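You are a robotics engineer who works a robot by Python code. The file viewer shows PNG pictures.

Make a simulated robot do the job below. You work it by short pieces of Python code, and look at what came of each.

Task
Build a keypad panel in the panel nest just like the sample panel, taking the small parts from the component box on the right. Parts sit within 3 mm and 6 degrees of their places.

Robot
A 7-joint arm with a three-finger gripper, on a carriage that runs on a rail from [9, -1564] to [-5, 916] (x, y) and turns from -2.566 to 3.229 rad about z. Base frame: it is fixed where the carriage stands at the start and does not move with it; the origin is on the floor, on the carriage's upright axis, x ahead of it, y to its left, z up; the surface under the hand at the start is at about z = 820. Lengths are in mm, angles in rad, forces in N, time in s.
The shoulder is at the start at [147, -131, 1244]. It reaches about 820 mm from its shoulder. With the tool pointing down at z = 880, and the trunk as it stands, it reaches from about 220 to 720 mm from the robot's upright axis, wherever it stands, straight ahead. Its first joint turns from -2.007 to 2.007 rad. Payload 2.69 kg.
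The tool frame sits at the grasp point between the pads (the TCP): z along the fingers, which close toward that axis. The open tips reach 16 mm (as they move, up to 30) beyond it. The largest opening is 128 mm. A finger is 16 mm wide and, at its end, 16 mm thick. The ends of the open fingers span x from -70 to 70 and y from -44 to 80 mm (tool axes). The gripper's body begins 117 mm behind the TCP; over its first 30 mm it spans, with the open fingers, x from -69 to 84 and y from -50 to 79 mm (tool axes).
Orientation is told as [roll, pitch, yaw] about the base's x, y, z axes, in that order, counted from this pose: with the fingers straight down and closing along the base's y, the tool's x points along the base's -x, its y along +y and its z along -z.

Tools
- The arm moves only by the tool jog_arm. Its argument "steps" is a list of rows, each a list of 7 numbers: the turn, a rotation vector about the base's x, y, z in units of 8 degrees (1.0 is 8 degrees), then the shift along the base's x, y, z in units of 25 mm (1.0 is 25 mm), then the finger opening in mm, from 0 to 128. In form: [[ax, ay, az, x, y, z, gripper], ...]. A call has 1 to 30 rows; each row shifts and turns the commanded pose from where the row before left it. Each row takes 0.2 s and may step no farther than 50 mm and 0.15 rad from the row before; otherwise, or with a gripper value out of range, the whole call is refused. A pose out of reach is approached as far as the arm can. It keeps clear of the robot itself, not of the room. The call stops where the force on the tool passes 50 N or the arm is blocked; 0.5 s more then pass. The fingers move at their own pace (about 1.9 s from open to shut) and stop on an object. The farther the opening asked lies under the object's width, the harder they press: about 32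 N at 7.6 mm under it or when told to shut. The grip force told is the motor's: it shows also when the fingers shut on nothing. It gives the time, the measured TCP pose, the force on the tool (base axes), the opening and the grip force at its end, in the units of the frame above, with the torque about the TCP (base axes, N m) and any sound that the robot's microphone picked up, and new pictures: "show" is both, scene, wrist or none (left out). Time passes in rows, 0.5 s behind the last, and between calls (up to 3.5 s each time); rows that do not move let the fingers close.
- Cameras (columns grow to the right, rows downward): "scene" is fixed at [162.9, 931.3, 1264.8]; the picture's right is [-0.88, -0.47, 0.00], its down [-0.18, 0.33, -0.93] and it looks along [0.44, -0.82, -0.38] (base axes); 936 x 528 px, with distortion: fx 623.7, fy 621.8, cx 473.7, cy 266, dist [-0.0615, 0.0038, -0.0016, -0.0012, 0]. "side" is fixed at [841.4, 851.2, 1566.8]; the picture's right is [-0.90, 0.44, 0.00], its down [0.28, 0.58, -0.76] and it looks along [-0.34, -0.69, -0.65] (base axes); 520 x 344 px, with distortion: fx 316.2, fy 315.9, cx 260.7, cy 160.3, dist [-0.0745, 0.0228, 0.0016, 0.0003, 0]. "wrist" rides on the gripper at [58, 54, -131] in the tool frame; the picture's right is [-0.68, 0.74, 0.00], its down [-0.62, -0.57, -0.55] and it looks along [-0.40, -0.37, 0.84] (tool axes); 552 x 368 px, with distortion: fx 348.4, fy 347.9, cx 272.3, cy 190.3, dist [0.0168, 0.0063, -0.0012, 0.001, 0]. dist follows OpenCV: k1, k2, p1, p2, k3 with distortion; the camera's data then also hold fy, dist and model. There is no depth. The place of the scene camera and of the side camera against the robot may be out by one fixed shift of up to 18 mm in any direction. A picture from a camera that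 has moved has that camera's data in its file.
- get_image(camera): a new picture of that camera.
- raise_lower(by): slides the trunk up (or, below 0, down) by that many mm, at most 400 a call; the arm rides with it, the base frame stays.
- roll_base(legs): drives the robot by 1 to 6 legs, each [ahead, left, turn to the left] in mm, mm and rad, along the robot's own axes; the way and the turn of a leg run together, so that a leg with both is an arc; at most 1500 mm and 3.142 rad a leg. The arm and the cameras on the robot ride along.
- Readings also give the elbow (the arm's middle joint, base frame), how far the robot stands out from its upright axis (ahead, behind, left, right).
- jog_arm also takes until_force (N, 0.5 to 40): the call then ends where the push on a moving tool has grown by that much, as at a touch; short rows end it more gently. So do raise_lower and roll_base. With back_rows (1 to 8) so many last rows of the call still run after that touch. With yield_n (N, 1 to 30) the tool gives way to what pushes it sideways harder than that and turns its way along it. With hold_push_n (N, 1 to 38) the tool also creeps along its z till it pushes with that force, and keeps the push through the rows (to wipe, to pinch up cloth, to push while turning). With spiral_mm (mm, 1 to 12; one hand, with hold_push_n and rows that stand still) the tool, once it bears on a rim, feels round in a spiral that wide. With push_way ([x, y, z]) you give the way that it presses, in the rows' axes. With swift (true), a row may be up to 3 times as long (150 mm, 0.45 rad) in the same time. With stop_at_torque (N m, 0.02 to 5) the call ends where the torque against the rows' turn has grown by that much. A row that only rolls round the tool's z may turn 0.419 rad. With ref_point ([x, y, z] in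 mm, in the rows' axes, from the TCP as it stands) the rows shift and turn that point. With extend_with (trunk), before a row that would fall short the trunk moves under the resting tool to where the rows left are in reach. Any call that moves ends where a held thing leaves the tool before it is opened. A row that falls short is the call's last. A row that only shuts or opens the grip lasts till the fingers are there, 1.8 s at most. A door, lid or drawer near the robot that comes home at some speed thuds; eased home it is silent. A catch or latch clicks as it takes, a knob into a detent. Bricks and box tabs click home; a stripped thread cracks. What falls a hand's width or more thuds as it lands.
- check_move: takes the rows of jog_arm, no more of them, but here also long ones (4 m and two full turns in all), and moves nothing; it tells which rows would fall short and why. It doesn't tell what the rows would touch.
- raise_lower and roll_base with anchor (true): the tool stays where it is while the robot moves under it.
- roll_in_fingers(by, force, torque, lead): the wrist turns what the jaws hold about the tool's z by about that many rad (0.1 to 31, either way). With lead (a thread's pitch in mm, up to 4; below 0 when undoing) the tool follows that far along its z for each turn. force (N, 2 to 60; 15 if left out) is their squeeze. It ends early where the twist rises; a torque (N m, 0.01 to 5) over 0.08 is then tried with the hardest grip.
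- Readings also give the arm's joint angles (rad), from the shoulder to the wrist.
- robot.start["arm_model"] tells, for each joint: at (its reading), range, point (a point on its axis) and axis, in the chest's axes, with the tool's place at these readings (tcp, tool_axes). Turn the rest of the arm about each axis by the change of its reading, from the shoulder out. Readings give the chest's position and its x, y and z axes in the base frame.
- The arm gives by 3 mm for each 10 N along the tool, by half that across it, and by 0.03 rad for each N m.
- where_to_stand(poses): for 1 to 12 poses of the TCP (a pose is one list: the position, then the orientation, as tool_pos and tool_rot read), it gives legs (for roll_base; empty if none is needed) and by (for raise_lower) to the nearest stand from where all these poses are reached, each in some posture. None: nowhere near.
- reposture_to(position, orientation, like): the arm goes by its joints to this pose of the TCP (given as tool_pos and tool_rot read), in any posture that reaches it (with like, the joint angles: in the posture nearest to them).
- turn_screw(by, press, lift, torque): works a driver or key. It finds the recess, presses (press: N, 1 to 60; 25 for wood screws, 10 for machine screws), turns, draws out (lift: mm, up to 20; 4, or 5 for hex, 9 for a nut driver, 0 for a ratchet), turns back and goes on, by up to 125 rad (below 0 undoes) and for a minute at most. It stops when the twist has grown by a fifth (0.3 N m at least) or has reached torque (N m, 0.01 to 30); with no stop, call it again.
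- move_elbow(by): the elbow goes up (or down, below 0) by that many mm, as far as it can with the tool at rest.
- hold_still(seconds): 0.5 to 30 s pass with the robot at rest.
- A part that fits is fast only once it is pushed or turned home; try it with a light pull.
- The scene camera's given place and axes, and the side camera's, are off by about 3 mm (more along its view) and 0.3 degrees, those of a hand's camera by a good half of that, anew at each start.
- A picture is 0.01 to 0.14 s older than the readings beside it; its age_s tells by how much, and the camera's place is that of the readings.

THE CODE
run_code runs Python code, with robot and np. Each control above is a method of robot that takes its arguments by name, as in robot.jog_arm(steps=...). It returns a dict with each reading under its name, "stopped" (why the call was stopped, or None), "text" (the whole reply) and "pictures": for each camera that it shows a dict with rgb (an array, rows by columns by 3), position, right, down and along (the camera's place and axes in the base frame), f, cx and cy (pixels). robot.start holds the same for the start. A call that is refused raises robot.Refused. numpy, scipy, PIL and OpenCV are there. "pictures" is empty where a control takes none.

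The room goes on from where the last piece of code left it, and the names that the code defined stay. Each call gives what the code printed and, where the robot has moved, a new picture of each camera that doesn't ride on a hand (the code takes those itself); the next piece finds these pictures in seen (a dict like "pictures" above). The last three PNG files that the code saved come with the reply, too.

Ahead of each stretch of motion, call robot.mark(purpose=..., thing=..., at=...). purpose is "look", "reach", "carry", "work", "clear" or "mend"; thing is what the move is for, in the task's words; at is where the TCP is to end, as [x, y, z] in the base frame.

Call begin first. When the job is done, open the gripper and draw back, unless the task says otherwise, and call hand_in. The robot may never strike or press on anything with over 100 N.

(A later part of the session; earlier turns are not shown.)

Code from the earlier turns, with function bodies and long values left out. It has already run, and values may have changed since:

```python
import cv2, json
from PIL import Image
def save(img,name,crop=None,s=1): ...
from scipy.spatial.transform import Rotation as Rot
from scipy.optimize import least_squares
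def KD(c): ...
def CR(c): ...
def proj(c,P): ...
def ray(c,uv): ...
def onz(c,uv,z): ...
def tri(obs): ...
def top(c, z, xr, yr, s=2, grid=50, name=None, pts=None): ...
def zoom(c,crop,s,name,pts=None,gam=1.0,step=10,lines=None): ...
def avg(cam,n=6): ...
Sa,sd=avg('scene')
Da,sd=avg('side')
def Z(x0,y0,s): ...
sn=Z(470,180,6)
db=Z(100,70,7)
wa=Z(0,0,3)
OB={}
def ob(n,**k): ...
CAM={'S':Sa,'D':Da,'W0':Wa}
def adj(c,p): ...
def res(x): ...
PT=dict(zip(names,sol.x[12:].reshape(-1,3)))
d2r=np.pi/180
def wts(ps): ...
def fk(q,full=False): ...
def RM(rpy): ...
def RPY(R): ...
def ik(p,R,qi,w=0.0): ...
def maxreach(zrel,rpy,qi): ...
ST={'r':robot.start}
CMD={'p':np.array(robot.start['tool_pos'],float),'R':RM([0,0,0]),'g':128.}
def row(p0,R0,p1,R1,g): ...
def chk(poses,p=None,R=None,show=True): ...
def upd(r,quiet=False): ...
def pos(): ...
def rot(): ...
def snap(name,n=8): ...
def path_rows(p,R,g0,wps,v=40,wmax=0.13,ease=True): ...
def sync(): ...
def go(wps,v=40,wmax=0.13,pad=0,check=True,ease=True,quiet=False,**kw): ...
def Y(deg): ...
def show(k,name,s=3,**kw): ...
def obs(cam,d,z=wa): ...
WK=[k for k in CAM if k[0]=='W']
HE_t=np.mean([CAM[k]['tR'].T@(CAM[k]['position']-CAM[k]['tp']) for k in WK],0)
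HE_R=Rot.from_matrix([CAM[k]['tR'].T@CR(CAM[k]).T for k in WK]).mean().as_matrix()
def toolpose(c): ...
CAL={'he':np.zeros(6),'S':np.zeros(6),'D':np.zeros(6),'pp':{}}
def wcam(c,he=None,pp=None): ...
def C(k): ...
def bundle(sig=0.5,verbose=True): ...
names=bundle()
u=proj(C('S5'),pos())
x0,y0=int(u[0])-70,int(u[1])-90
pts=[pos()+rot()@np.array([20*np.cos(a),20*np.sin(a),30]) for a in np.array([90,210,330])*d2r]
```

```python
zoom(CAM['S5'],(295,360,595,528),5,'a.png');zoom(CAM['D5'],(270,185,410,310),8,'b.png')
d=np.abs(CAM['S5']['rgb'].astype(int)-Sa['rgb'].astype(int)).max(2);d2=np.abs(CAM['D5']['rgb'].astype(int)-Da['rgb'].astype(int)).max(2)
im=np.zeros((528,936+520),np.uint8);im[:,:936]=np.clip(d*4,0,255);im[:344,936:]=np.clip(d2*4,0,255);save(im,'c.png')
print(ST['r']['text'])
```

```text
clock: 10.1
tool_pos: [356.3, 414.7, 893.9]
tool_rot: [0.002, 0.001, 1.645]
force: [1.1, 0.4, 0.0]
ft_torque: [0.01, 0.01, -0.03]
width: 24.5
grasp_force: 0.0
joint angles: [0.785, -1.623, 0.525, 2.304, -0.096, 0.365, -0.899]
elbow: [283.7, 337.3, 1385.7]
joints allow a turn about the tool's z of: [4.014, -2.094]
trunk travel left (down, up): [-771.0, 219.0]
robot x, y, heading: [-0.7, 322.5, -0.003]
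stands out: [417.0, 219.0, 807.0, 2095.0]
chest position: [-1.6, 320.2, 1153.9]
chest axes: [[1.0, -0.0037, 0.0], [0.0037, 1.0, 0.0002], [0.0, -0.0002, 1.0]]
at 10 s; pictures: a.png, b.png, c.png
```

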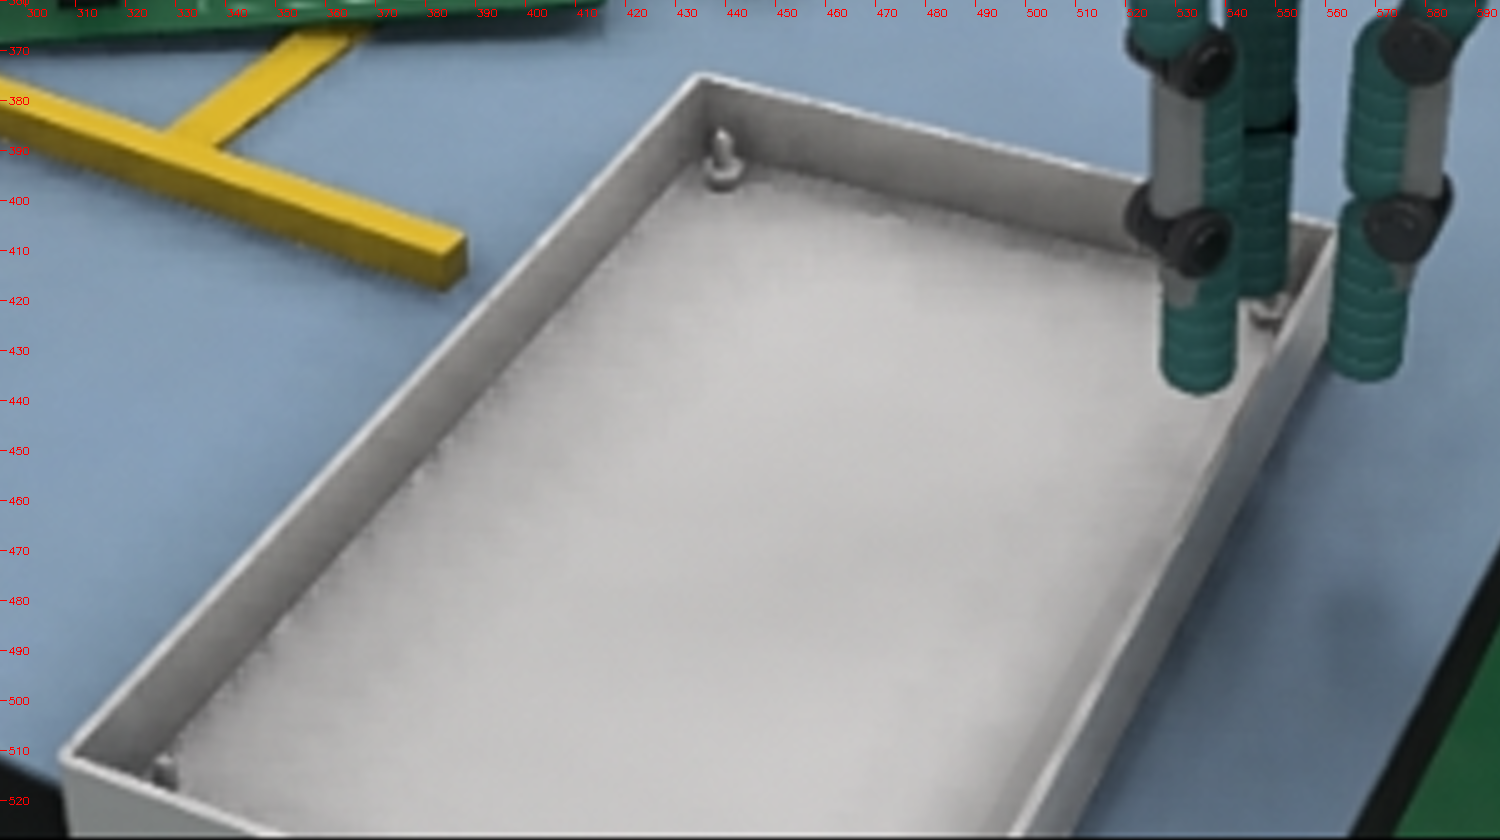

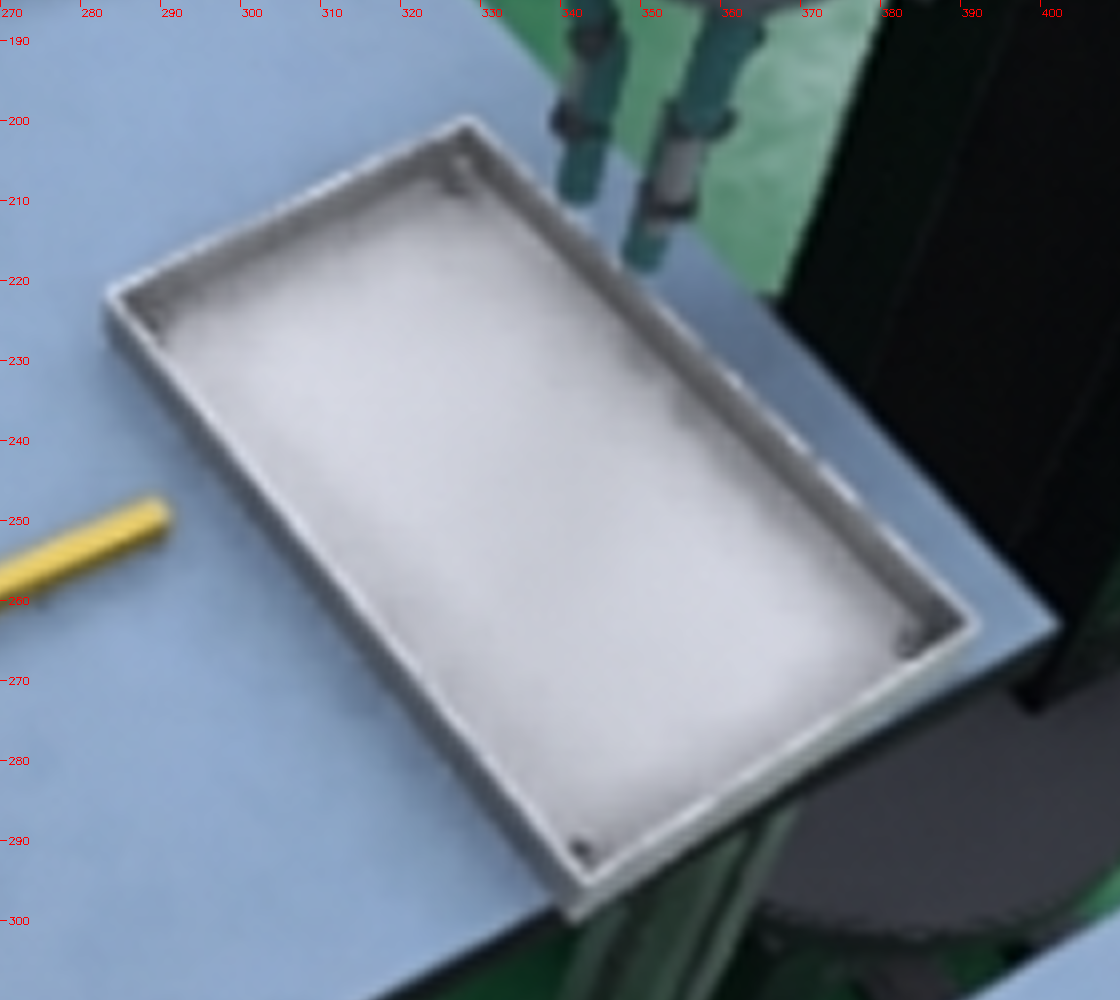

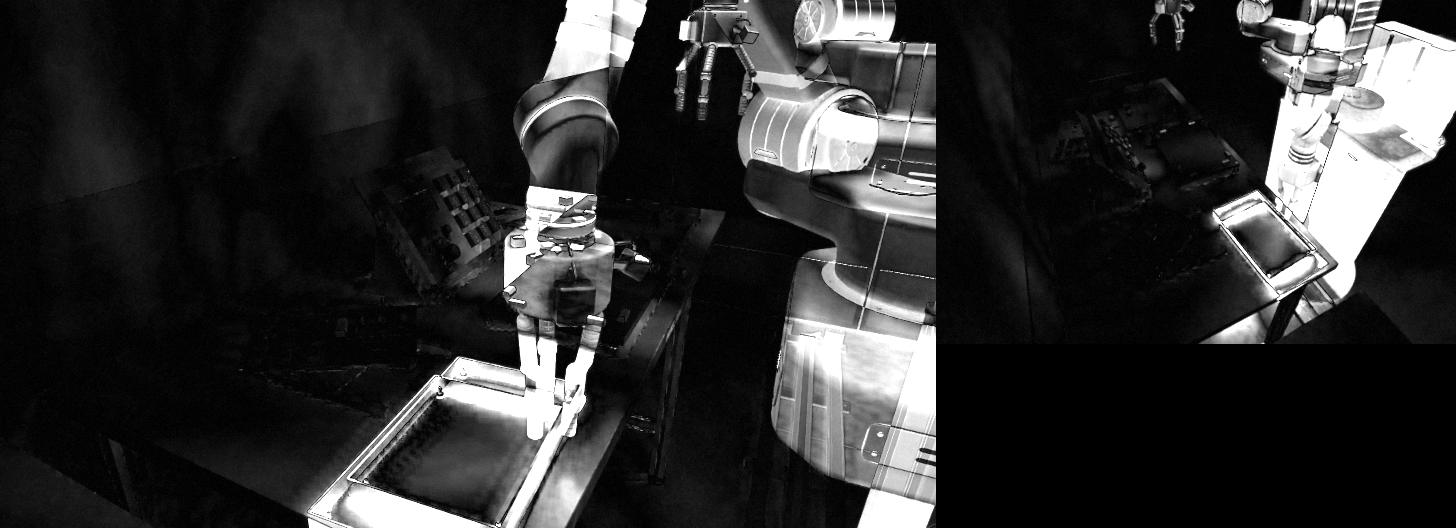

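```python
from scipy.ndimage import map_coordinates, gaussian_filter
def toolcam(c,he=None):
    he=CAL['he'] if he is None else he
    d=dict(c);d['position']=HE_t+he[:3];d['right'],d['down'],d['along']=(Rot.from_rotvec(he[3:]).as_matrix()@HE_R).T;return d
FANG=np.array([90,210,330])*d2r
def fsdf(c,uv,cx,cy,zt,rc,rad=8.):
    v=ray(c,uv);o=np.asarray(c['position']);t=np.arange(110,230,0.25)
    P=o+v[:,None,:]*t[None,:,None]
    a=np.hypot(P[...,0]-cx,P[...,1]-cy)-(rad-rc);b=P[...,2]-(zt-rc)
    s=np.hypot(np.maximum(a,0),np.maximum(b,0))+np.minimum(np.maximum(a,b),0)-rc
    s=s+np.maximum(0,(zt-32)-P[...,2])*3
    return s.min(1)
def foutline(c,cx,cy,zt,rc=3,ln=14):
    th=np.linspace(0,2*np.pi,90);pts=[]
    for a in np.linspace(0,np.pi/2,8):
        rr=8-rc+rc*np.cos(a);pts.append(np.c_[cx+rr*np.cos(th),cy+rr*np.sin(th),np.full(90,zt-rc+rc*np.sin(a))])
    pts.append(np.c_[cx+8*np.cos(th),cy+8*np.sin(th),np.full(90,zt-ln)])
    P=np.vstack(pts);uv=proj(c,P).astype(np.float32);h=cv2.convexHull(uv,returnPoints=False)[:,0]
    H=uv[h];zz=P[h,2];out=[];nn=[];cen=H.mean(0)
    for i in range(len(H)):
        a,b=H[i],H[(i+1)%len(H)]
        if zz[i]<zt-ln+.1 and zz[(i+1)%len(H)]<zt-ln+.1: continue
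        L=np.linalg.norm(b-a)
        if L<1e-3: continue
        n=np.array([b[1]-a[1],a[0]-b[0]])/L
        if n@(a-cen)<0:n=-n
        for f in np.arange(0,1,1/max(1,int(L/2))): out.append(a+f*(b-a));nn.append(n)
    return np.array(out),np.array(nn)
def edge_search(img,p,n,rng=5,sm=0.6):
    im=[gaussian_filter(img[...,i].astype(float),sm) for i in range(3)]
    t=np.arange(-rng,rng+.01,0.25);Q=p[:,None,:]+n[:,None,:]*t[None,:,None]
    V=np.stack([map_coordinates(a,[Q[...,1],Q[...,0]],order=3,mode='nearest') for a in im],-1)
    g=np.linalg.norm(np.gradient(V,axis=1),axis=2)*4
    k=g[:,1:-1].argmax(1)+1;i=np.arange(len(p))
    a,b,c_=g[i,k-1],g[i,k],g[i,k+1];off=0.5*(a-c_)/np.minimum(a-2*b+c_,-1e-6)
    d=t[k]+0.25*np.clip(off,-1,1)
    return p+n*d[:,None],b,d
FE=[];dbg={}
for k,zt,fing in (('W1',16,(1,2)),('W2',16,(1,2)),('W3',16,(0,1,2)),('W4',16,(0,1,2)),('W0',16,(0,1,2)),('W5',28.5,(0,1,2))):
    c=toolcam(CAM[k]);w_=CAM[k]['w']
    for f in fing:
        r_=w_/2+8;p,n=foutline(c,r_*np.cos(FANG[f]),r_*np.sin(FANG[f]),zt,ln=10)
        e,g,d=edge_search(CAM[k]['rgb'],p,n,7);m=g>18
        FE.append((k,f,e[m]));dbg.setdefault(k,[]).append((p,e[m]))
for k,nm in (('W4','a.png'),('W5','b.png')):
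    zoom(CAM[k],(0,0,552,368),3,nm,step=20,pts=np.vstack([e[::3] for p,e in dbg[k]]),lines=[p for p,e in dbg[k]])
def fres(x):
    r=[]
    for k,f,e in FE:
        if len(e)==0: continue
        w_=CAM[k]['w'];op=w_>100;r_=w_/2+8+(x[8] if op else x[9])
        r.append(fsdf(toolcam(CAM[k],x[:6]),e[::2],r_*np.cos(FANG[f]),r_*np.sin(FANG[f]),16 if op else x[6],x[7],x[10])/0.5)
    return np.concatenate(r+[x[:3]/2,x[3:6]/0.003,x[8:10]/0.3,[(x[10]-8)/0.2]])
s=least_squares(fres,np.r_[CAL['he'],28.5,3,0,0,8],loss='cauchy',diff_step=None,x_scale=[1,1,1,.005,.005,.005,1,1,1,1,1],max_nfev=25)
print(s.x[:3],s.x[3:6]/d2r,s.x[6:],np.median(np.abs(s.fun))*0.5)
```

```text
[-1.8  -1.46  2.31] [-0.05  0.14 -0.04] [28.9   2.25  0.05 -0.03  7.83] 0.08725673887442764
at 10 s; pictures: a.png, b.png
```

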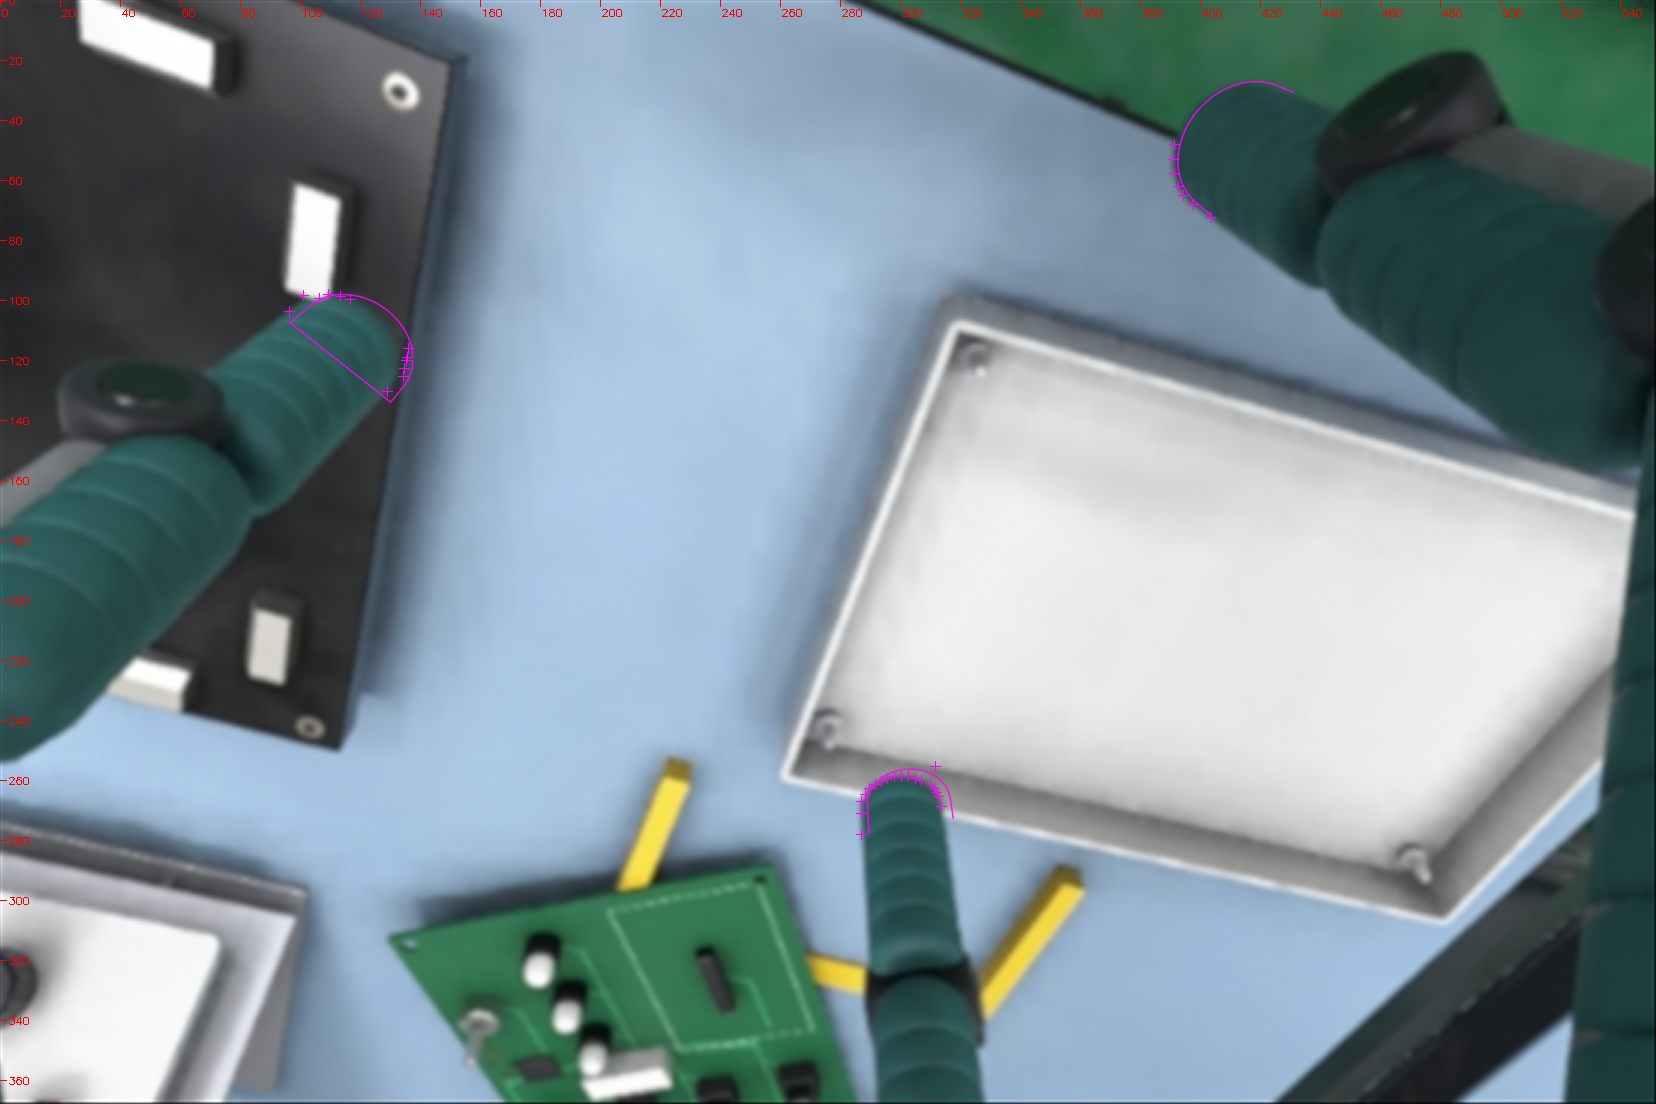

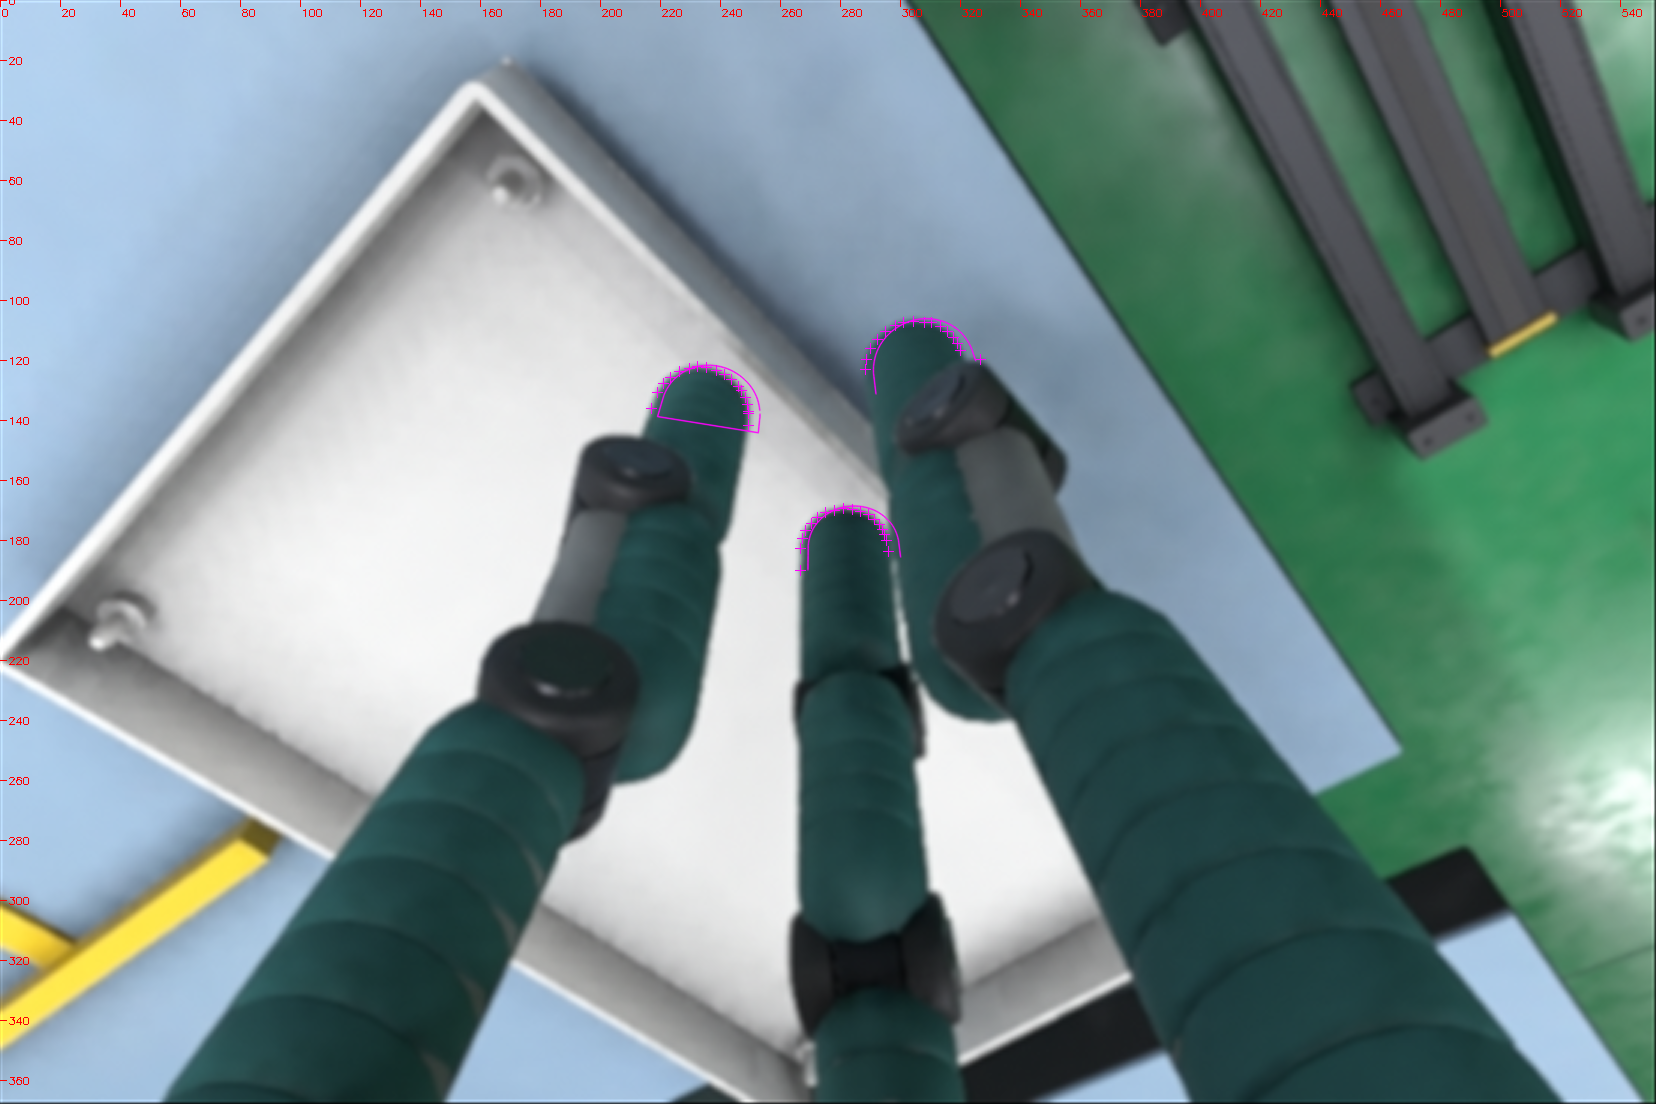

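```python
J=s.jac;cov=np.linalg.inv(J.T@J)[:6,:6]*2+np.diag([.1,.1,.2,2e-4,2e-4,2e-4])**2
FPR={'m':s.x[:6].copy(),'L':np.linalg.cholesky(np.linalg.inv(cov)).T}
print(np.sqrt(np.diag(cov))[:3],np.sqrt(np.diag(cov))[3:]/d2r)
def bundle(sig=0.5,verbose=True):
    names=[n for n in OB if len(OB[n])>1]
    wk=sorted({k for n in names for k in OB[n] if k[0]=='W'})
    for k in wk: CAM[k]['fp'],CAM[k]['fR']=toolpose(CAM[k])
    P0=np.array([tri([(C(k),v) for k,v in OB[n].items()])[0] for n in names])
    cams=sorted({k for n in names for k in OB[n]})
    idx={k:[i for i,n in enumerate(names) if k in OB[n]] for k in cams}
    uv={k:np.array([OB[names[i]][k] for i in idx[k]]) for k in cams}
    nw=len(wk);o=18+6*nw
    def res(x):
        P=x[o:].reshape(-1,3);r=[]
        for k in cams:
            c=adj(CAM[k],x[0:6]) if k[0]=='S' else adj(CAM[k],x[6:12]) if k[0]=='D' else wcam(CAM[k],x[12:18],x[18+6*wk.index(k):24+6*wk.index(k)])
            r.append(((proj(c,P[idx[k]])-uv[k])/sig).ravel())
        r+=[x[:3]/10,x[3:6]/0.005,x[6:9]/10,x[9:12]/0.005,FPR['L']@(x[12:18]-FPR['m'])]
        r.append((x[18:o].reshape(-1,6)/[.45,.45,.45,.001,.001,.001]).ravel())
        return np.concatenate(r)
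    x0=np.r_[CAL['S'],CAL['D'],CAL['he'],np.zeros(6*nw),P0.ravel()]
    s=least_squares(res,x0,loss='soft_l1',x_scale='jac',max_nfev=40)
    x=s.x;CAL['S']=x[:6];CAL['D']=x[6:12];CAL['he']=x[12:18]
    for i,k in enumerate(wk): CAL['pp'][k]=x[18+6*i:24+6*i]
    PT.update(dict(zip(names,x[o:].reshape(-1,3))))
    if verbose:
        for k in ('S','D','he'): print(k,CAL[k][:3],CAL[k][3:]/d2r)
        print('rms',np.sqrt(np.mean(s.fun**2)))
        for k in wk: print(k,CAL['pp'][k][:3],CAL['pp'][k][3:]/d2r)
    return names
s5=Z(295,360,5);d5=Z(270,185,8)
obs('S5',{'H+-':(698,72),'H++':(57,757),'pin+-':(722,130)},s5)
obs('D5',{'H+-':(103,292),'H--':(469,115),'H-+':(982,623),'H++':(590,886),'tab2':(1061,624)},d5)
obs('W5',{'H--':(472,76),'H--b':(509,55),'tab2':(1403,750),'r1a':(254,848),'pin+-':(95,645)})
for k,zc,ce in (('S5',Z(478,315,7),[(635,826),(397,843),(478,711)]),):
    pass
def rep(ns):
    for n in ns: print(n,PT[n].round(1),' '.join('%s:%.1f'%(k,np.linalg.norm(proj(C(k),PT[n])-v)) for k,v in OB[n].items()))
names=bundle()
rep(['h--','h+-','h++','h++b','H--','H+-','H++','pin+-','tab','tab2','s--','s+-','s-+','s++','r1a'])
print(onz(C('W5'),OB['H--b']['W5'],820))
im=top(C('W5'),PT['H--'][2],(320,560),(300,640),4,grid=20,name='a.png')
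print(onz(C('D5'),OB['H-+']['D5'],PT['H--'][2]))
```

```text
[0.97 0.82 1.78] [0.26 0.34 0.11]
S [ 6.82 -3.72  3.3 ] [ 0.07 -0.02  0.19]
D [  6.38 -10.59   0.96] [ 0.14 -0.05  0.08]
he [-1.54 -1.97  2.56] [-0.21  0.01 -0.06]
rms 0.6890409817088229
W0 [0.19 0.05 0.26] [ 0.01 -0.03 -0.01]
W1 [-0.17  0.26 -0.23] [ 0.03  0.01 -0.01]
W2 [-0.14 -0.3   0.04] [-0.01  0.01  0.  ]
W3 [-0.19 -0.33 -0.17] [-0.03  0.02 -0.02]
W4 [0.69 0.44 0.17] [ 0.02 -0.03  0.03]
W5 [-0.12 -0.06 -0.07] [0.   0.01 0.  ]
h-- [362.  287.3 841.9] S:0.3 D:0.3 W4:0.1
h+- [531.  299.9 841.6] S:0.5 D:0.2 W3:0.2 W4:0.4
h++ [510.8 559.5 842.2] S:0.1 D:0.7 W4:0.1
h++b [510.6 559.9 819.2] S:0.2 D:0.9
H-- [364.6 340.4 845.5] D5:1.5 W5:0.1
H+- [536.5 350.2 839. ] S5:0.2 D5:1.5
H++ [515.8 611.9 839.9] S5:0.2 D5:2.1
pin+- [520.4 365.9 835.6] S5:0.3 W5:0.1
tab [ 311.9 -641.9  817.8] W0:0.6 S:0.4 D:0.3 W1:0.3
tab2 [304.8 598.2 817.1] D5:0.3 W5:0.1
s-- [ 358.4 -152.9  848.5] W1:0.2 W2:0.1 S:0.1
s+- [ 558.8 -151.9  848.4] W1:0.2 W2:0.4 W3:0.3 S:0.2
s-+ [356.7 147.7 848.9] W3:0.2 W4:0.2 S:0.0 D:0.4
s++ [557.3 148.7 848.5] W3:0.1 W4:0.3 S:0.1 D:0.6
r1a [555.9 429.  829.7] S:0.6 D:0.1 W4:1.1 W5:0.0
[365.1  340.19 820.  ]
[347.4  595.37 845.51]
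at 10 s; pictures: a.png
```

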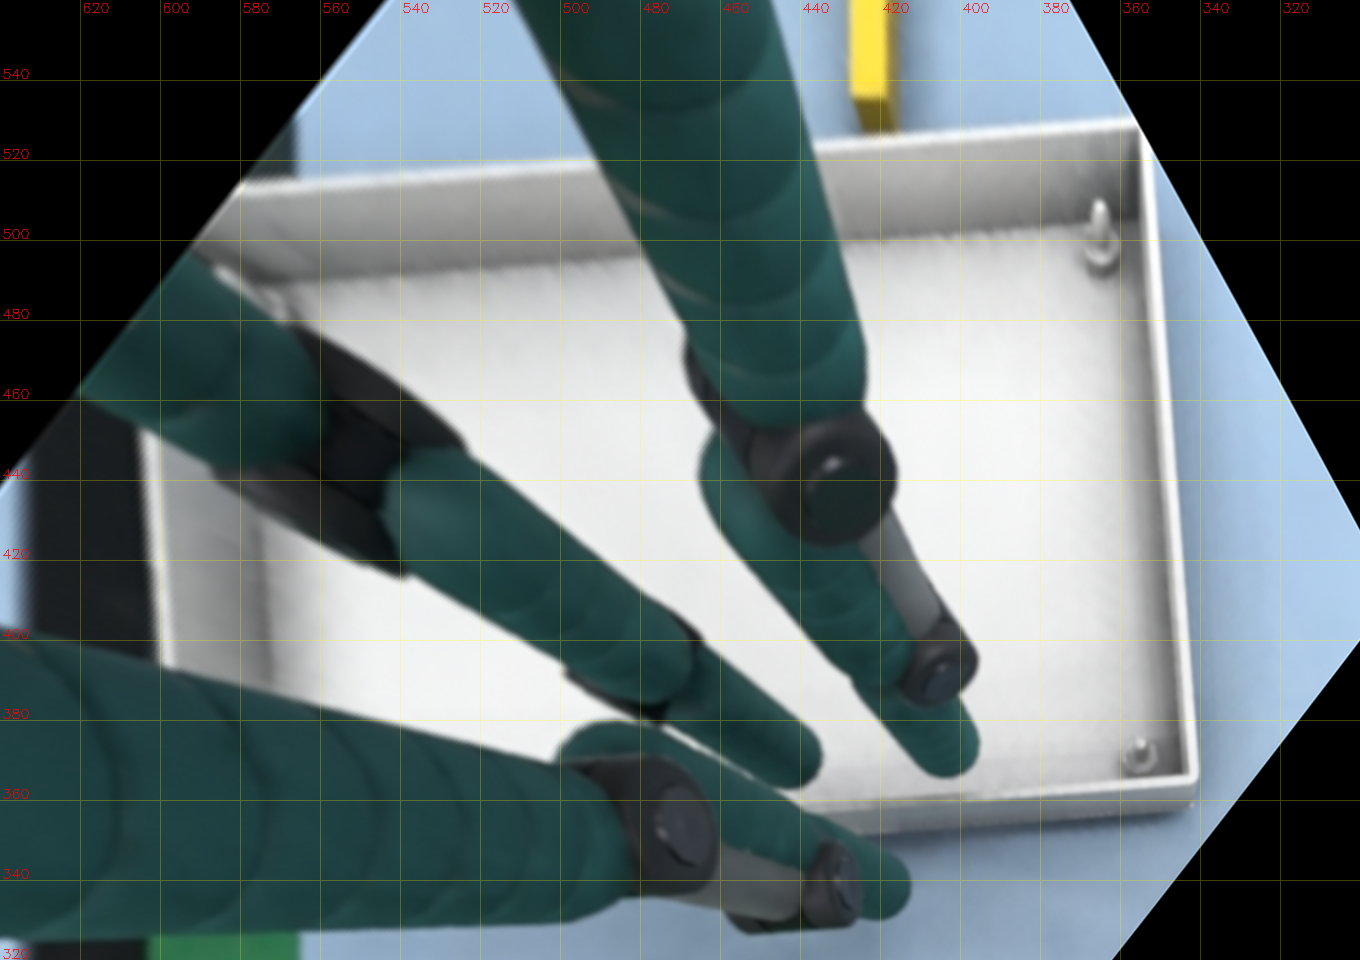

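```python
def fmask(c,grow=3):
    """rough mask of the fingers (teal or their dark joints next to teal)"""
    im=cv2.GaussianBlur(c['rgb'],(0,0),1).astype(int);r,g,b=im[...,0],im[...,1],im[...,2]
    m=((g-r>14)&(np.abs(g-b)<0.42*(g-r))&(g<190)).astype(np.uint8)
    m=cv2.morphologyEx(m,cv2.MORPH_OPEN,np.ones((5,5),np.uint8))
    return cv2.dilate(m,np.ones((2*grow+1,2*grow+1),np.uint8))>0
def seg(a,b,step=4,trim=2):
    a=np.array(a,float);b=np.array(b,float);L=np.linalg.norm(b-a);t=np.arange(trim,L-trim+1e-6,step)/L
    return a+(b-a)*t[:,None],np.tile((b-a)/L,(len(t),1))
def circ(c,r,n=16,a0=0,a1=360):
    a=np.linspace(a0,a1,n,endpoint=(a1-a0)<360)*d2r
    return np.c_[c[0]+r*np.cos(a),c[1]+r*np.sin(a),np.full(n,c[2])],np.c_[-np.sin(a),np.cos(a),0*a]
def cat(L): return np.vstack([a for a,b in L]),np.vstack([b for a,b in L])
def efit(model,x0,cams,free=None,rngs=(5,3,2),gmin=8,prior=None,masks=None,xs=None,sig=0.4):
    """model(x,k)->(points,tangents) in the base frame for camera key k"""
    x=np.array(x0,float);free=list(range(len(x))) if free is None else free
    for rg in rngs:
        M=[]
        for k,c in cams.items():
            P,T=model(x,k);u=proj(c,P);t=proj(c,P+0.3*T)-u;t/=np.linalg.norm(t,axis=1,keepdims=True)+1e-9;n=np.c_[t[:,1],-t[:,0]]
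            H,W=c['rgb'].shape[:2];ok=np.isfinite(u).all(1)&(u[:,0]>4)&(u[:,0]<W-5)&(u[:,1]>4)&(u[:,1]<H-5)
            mk=(masks or {}).get(k)
            if mk is not None: ok[ok]&=~mk[u[ok,1].round().astype(int),u[ok,0].round().astype(int)]
            i=np.where(ok)[0]
            if len(i)==0: continue
            e,g,d=edge_search(c['rgb'],u[i],n[i],rg);m=(g>gmin)&(np.abs(d)<rg-0.3)
            M.append((k,i[m],e[m],n[i][m]))
        def f(y):
            z=x.copy();z[free]=y
            r=[((proj(cams[k],model(z,k)[0][i])-e)*n).sum(1)/sig for k,i,e,n in M]
            if prior is not None: r.append(prior(z))
            return np.concatenate(r)
        s=least_squares(f,x[free],loss='cauchy',x_scale='jac');x[free]=s.x
    try: sd=np.sqrt(np.diag(np.linalg.inv(s.jac.T@s.jac)))
    except Exception: sd=None
    return x,dict(sd=sd,med=np.median(np.abs(s.fun))*sig,n=len(s.fun),M=M)
def drawfit(c,P,M,k,crop,s,name,gam=1):
    im=zoom(c,crop,s,None,gam=gam,step=20)
    for p in proj(c,P):
        if np.isfinite(p).all() and abs(p).max()<3000: cv2.circle(im,(int(round((p[0]-crop[0])*s)),int(round((p[1]-crop[1])*s))),2,(255,0,255),-1)
    for kk,i,e,n in (M or []):
        if kk==k:
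            for p in e: cv2.circle(im,(int(round((p[0]-crop[0])*s)),int(round((p[1]-crop[1])*s))),1,(255,255,0),-1)
    if name: Image.fromarray(im).save(name)
    return im
def T6(x): return np.array(x[:3],float),Rot.from_euler('xyz',np.array(x[3:6])*d2r).as_matrix()
def place(x,PT_):
    t,R=T6(x);return PT_[0]@R.T+t,PT_[1]@R.T
def rect(hx,hy,z=0,cx=0,cy=0,step=4,trim=2,sides='+x-x+y-y'):
    L=[]
    if '+x' in sides:L.append(seg((cx+hx,cy-hy,z),(cx+hx,cy+hy,z),step,trim))
    if '-x' in sides:L.append(seg((cx-hx,cy-hy,z),(cx-hx,cy+hy,z),step,trim))
    if '+y' in sides:L.append(seg((cx-hx,cy+hy,z),(cx+hx,cy+hy,z),step,trim))
    if '-y' in sides:L.append(seg((cx-hx,cy-hy,z),(cx+hx,cy-hy,z),step,trim))
    return cat(L)
def scl(PT_,sx,sy): return PT_[0]*[sx,sy,1],PT_[1]
HR=rect(85,130)
def hmodel(x,k): return place(x,scl(HR,x[6]/85,x[7]/130))
cams={k:C(k) for k in ('S','D','W3','W4')}
x,i=efit(hmodel,[436.4,423.4,842,0,0,4.4,85,130],cams,free=[0,1,2,5,6,7],rngs=(2,1.5,1.5),masks={k:fmask(CAM[k]) for k in ('W3','W4')});print(x,i['sd'],i['med'],i['n'])
cams={k:C(k) for k in ('S5','D5','W5')}
x,i=efit(hmodel,[440,475.5,842,0,0,4.2,x[6],x[7]],cams,free=[0,1,2,5],rngs=(3,2,1.5),masks={k:fmask(CAM[k]) for k in cams});print(x,i['sd'],i['med'],i['n'])
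HX=x
a=drawfit(cams['W5'],hmodel(x,0)[0],i['M'],'W5',(0,0,400,368),3,'a.png');b=drawfit(cams['D5'],hmodel(x,0)[0],i['M'],'D5',(270,185,410,310),6,'b.png')
ims=[top(C(k),858,(335,580),(-175,175),3,grid=20) for k in ('W2','W3')]
Image.fromarray(np.vstack(ims)).save('c.png')
```

```text
[437.47 422.84 839.96   0.     0.     4.44  85.73 129.95] [0.05 0.06 0.07 0.03 0.04 0.06] 0.26524609021766477 541
[441.74 475.64 838.57   0.     0.     4.42  85.73 129.95] [0.07 0.03 0.08 0.03] 0.2861073484700976 407
at 10 s; pictures: a.png, b.png, c.png
```

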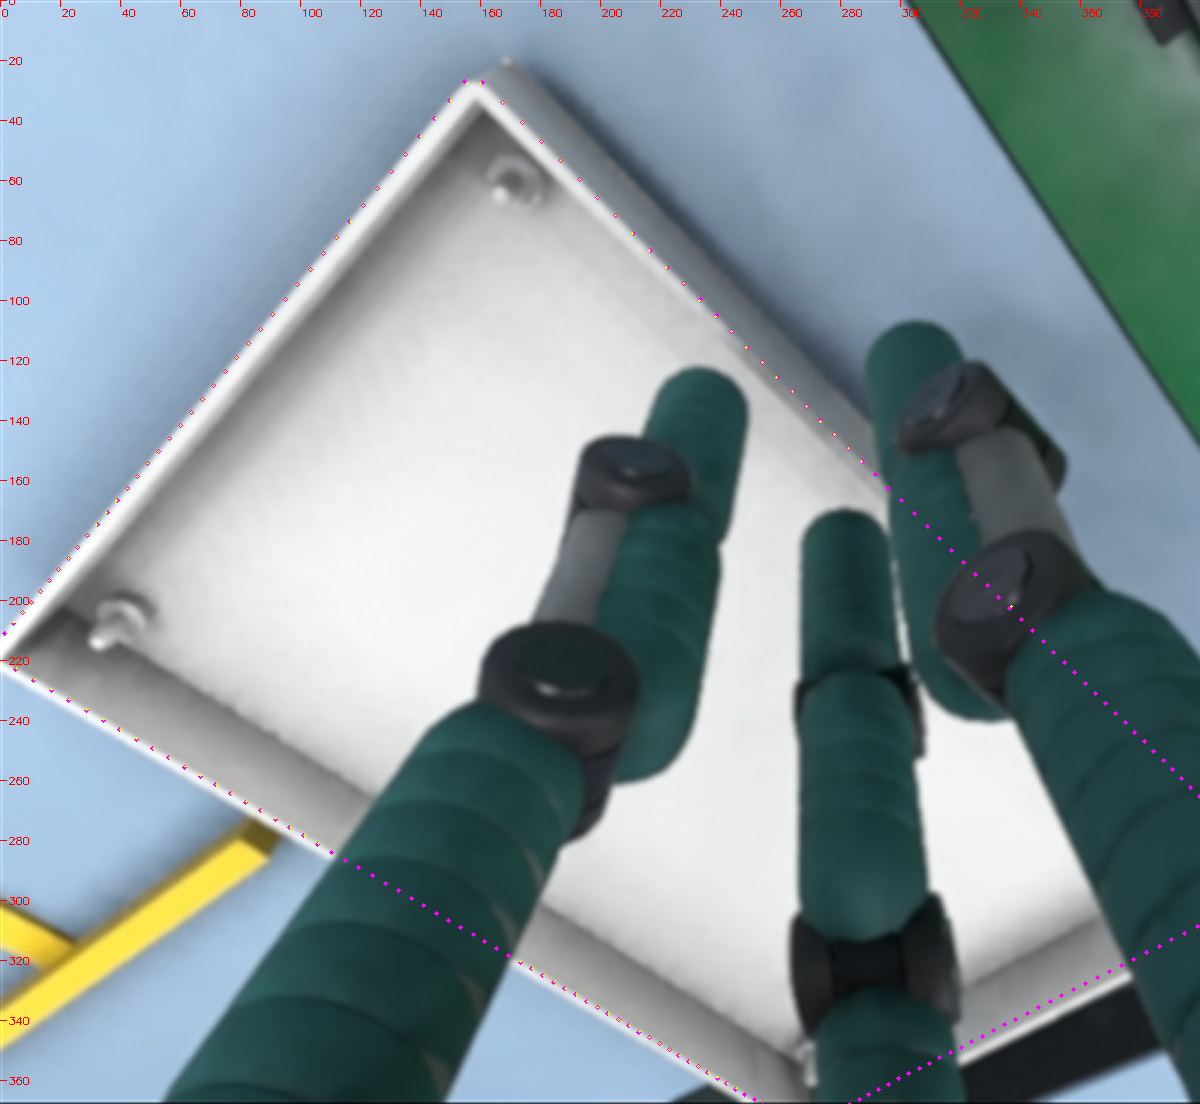

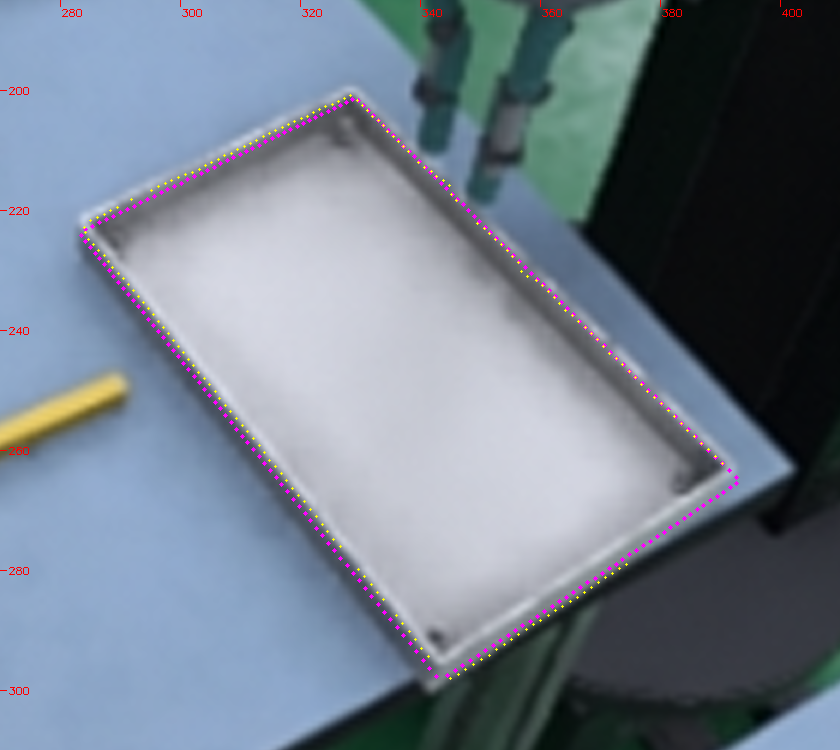

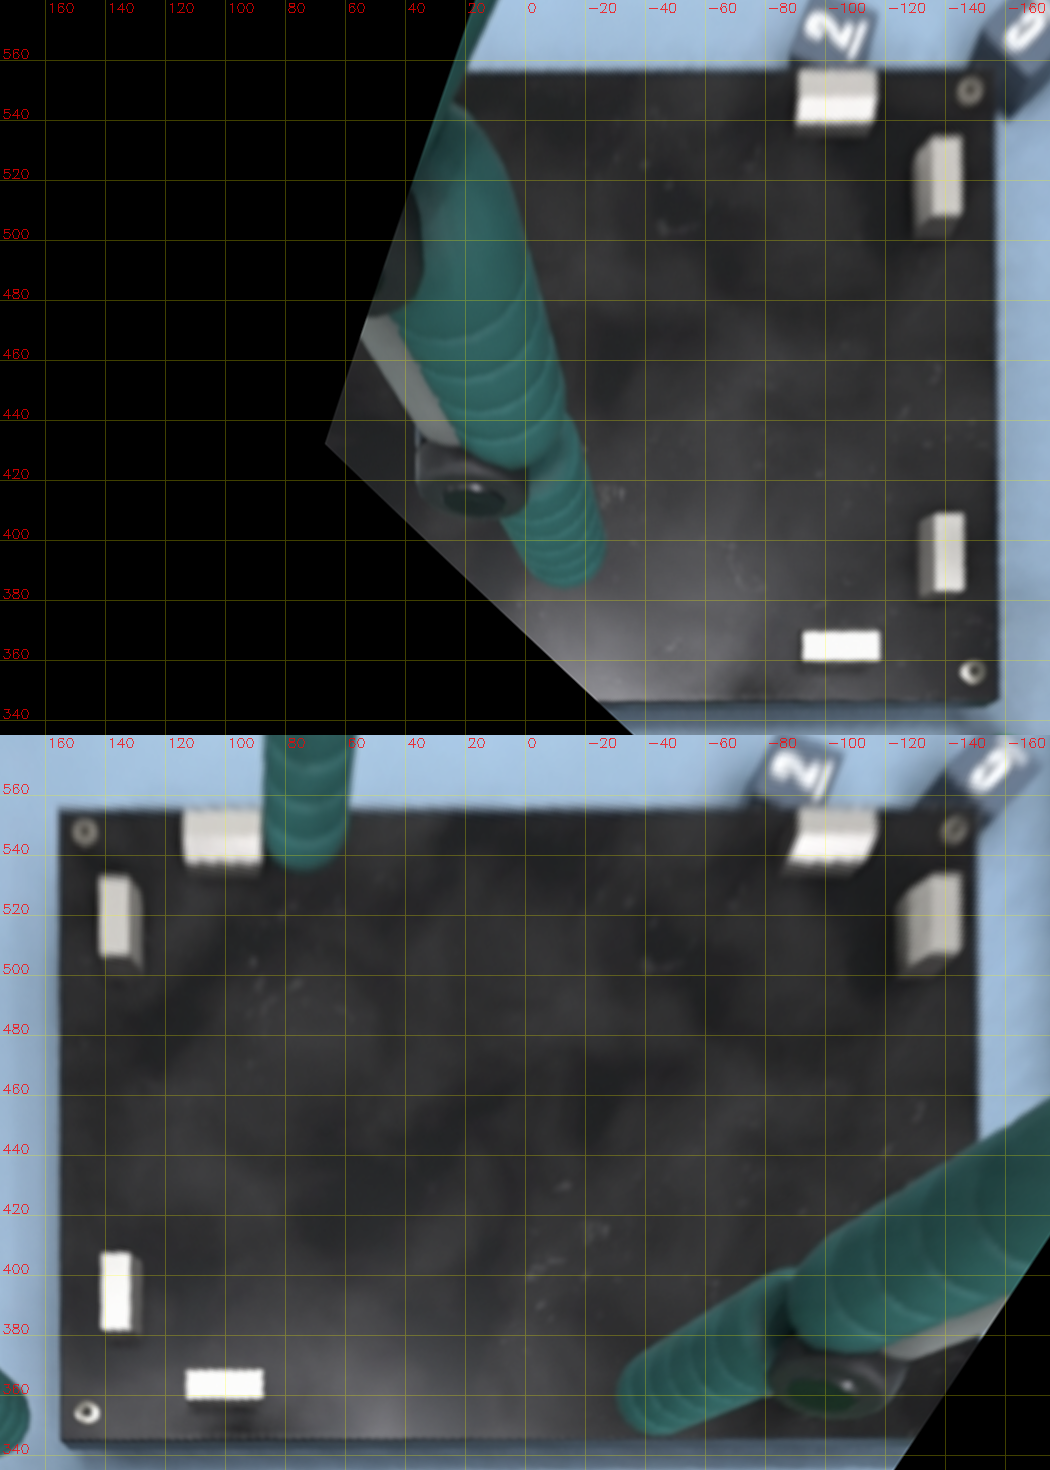

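```python
cams={k:C(k) for k in ('W5',)}
for hx,hy in ((85,130),(85.5,130.5)):
    x,i=efit(hmodel,[439.5,475.5,842,0,0,4.4,hx,hy],cams,free=[0,1,2,5],rngs=(3,2,1.5),masks={k:fmask(CAM[k],6) for k in cams});print(x,i['sd'],i['med'],i['n'])
x,i=efit(hmodel,[439.5,475.5,842,0,0,4.4,85,130],cams,free=[0,1,5,6,7],rngs=(3,2,1.5),masks={k:fmask(CAM[k],6) for k in cams});print(x,i['sd'],i['med'],i['n'])
a=drawfit(cams['W5'],hmodel(x,0)[0],i['M'],'W5',(0,0,400,368),3,'a.png')
HX=x
# wall thickness from a brightness profile across the -y wall
t,R=T6(x);prof=[]
for d in np.arange(-134,-122,0.5):
    P=np.array([[a,d,0] for a in range(-60,20,2)])@R.T+t;u=proj(cams['W5'],P)
    prof.append(map_coordinates(CAM['W5']['rgb'][...,0].astype(float),[u[:,1],u[:,0]],order=1).mean())
print(list(zip(np.arange(-134,-122,0.5).tolist(),np.round(prof).tolist())))
```

```text
[439.63 476.02 843.39   0.     0.     4.35  85.   130.  ] [0.09 0.03 0.11 0.03] 0.061227847644173106 110
[440.44 476.47 842.31   0.     0.     4.35  85.5  130.5 ] [0.1  0.03 0.12 0.04] 0.0615562713584698 109
[440.6  455.48 842.     0.     0.     4.37  83.96 109.6 ] [0.05 0.39 0.03 0.04 0.39] 0.03183421962138791 113
[(-134.0, 175.0), (-133.5, 175.0), (-133.0, 175.0), (-132.5, 174.0), (-132.0, 174.0), (-131.5, 173.0), (-131.0, 172.0), (-130.5, 172.0), (-130.0, 171.0), (-129.5, 170.0), (-129.0, 169.0), (-128.5, 168.0), (-128.0, 168.0), (-127.5, 168.0), (-127.0, 167.0), (-126.5, 167.0), (-126.0, 167.0), (-125.5, 166.0), (-125.0, 166.0), (-124.5, 165.0), (-124.0, 164.0), (-123.5, 163.0), (-123.0, 162.0), (-122.5, 161.0)]
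at 10 s; pictures: a.png
```

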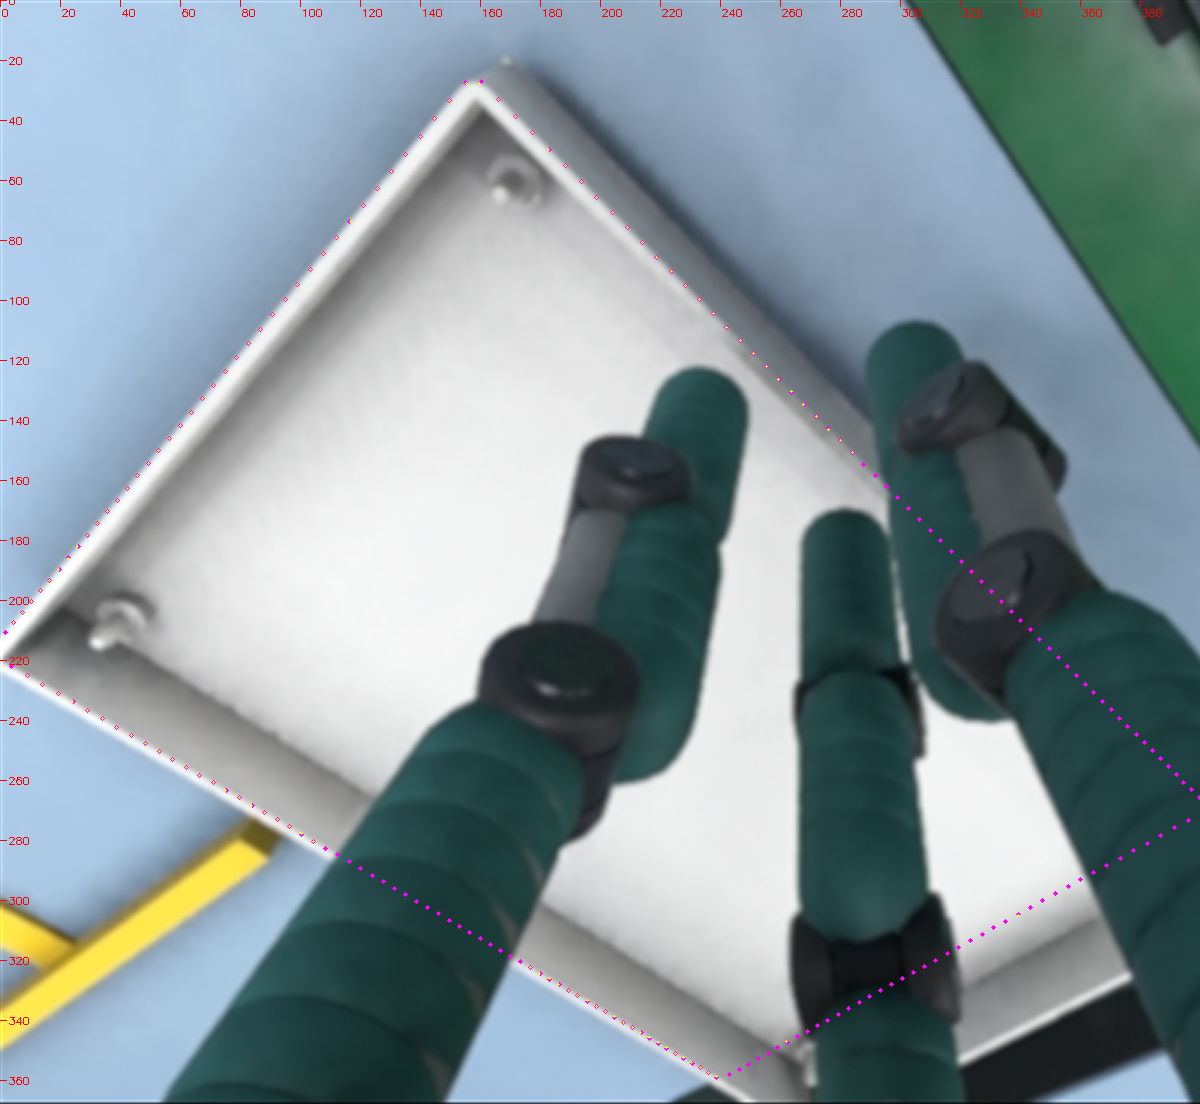

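```python
robot.mark(purpose='reach',thing='housing',at=[359.5,469.9,853])
go([([359.5,469.9,882],Y(94.35),24)],v=25)
snap('W6');CAM['S6'],_=avg('scene',2)
cams={k:C(k) for k in ('W6',)}
x,i=efit(hmodel,[439.7,476,843,0,0,4.35,85,130],cams,free=[0,1,2,5],rngs=(3,2,1.5),masks={k:fmask(CAM[k],6) for k in cams});print(x,i['sd'],i['med'],i['n'])
a=drawfit(cams['W6'],hmodel(x,0)[0],i['M'],'W6',(0,0,552,368),2.5,'a.png')
```

```text
t 11.2 pos [358.1, 470.8, 883.4] rpy [ 0.11  0.29 94.19] F [-0.2, 0.9, 0.4] T [-0.05, -0.02, 0.03] w 24.5 gf 0.1 stop None
   > joints allow a turn about the tool's z of: [4.014, -2.269]
    err [-1.4  0.9  1.4] [-0.29  0.09 -0.16] q [0.658, -1.611, 0.606, 2.187, -0.108, 0.408, -0.794] chest z 1153.9
[439.3  477.45 843.47   0.     0.     4.31  85.   130.  ] [0.08 0.17 0.11 0.06] 0.06215040492421414 70
at 11 s; pictures: scene, side, a.png
```

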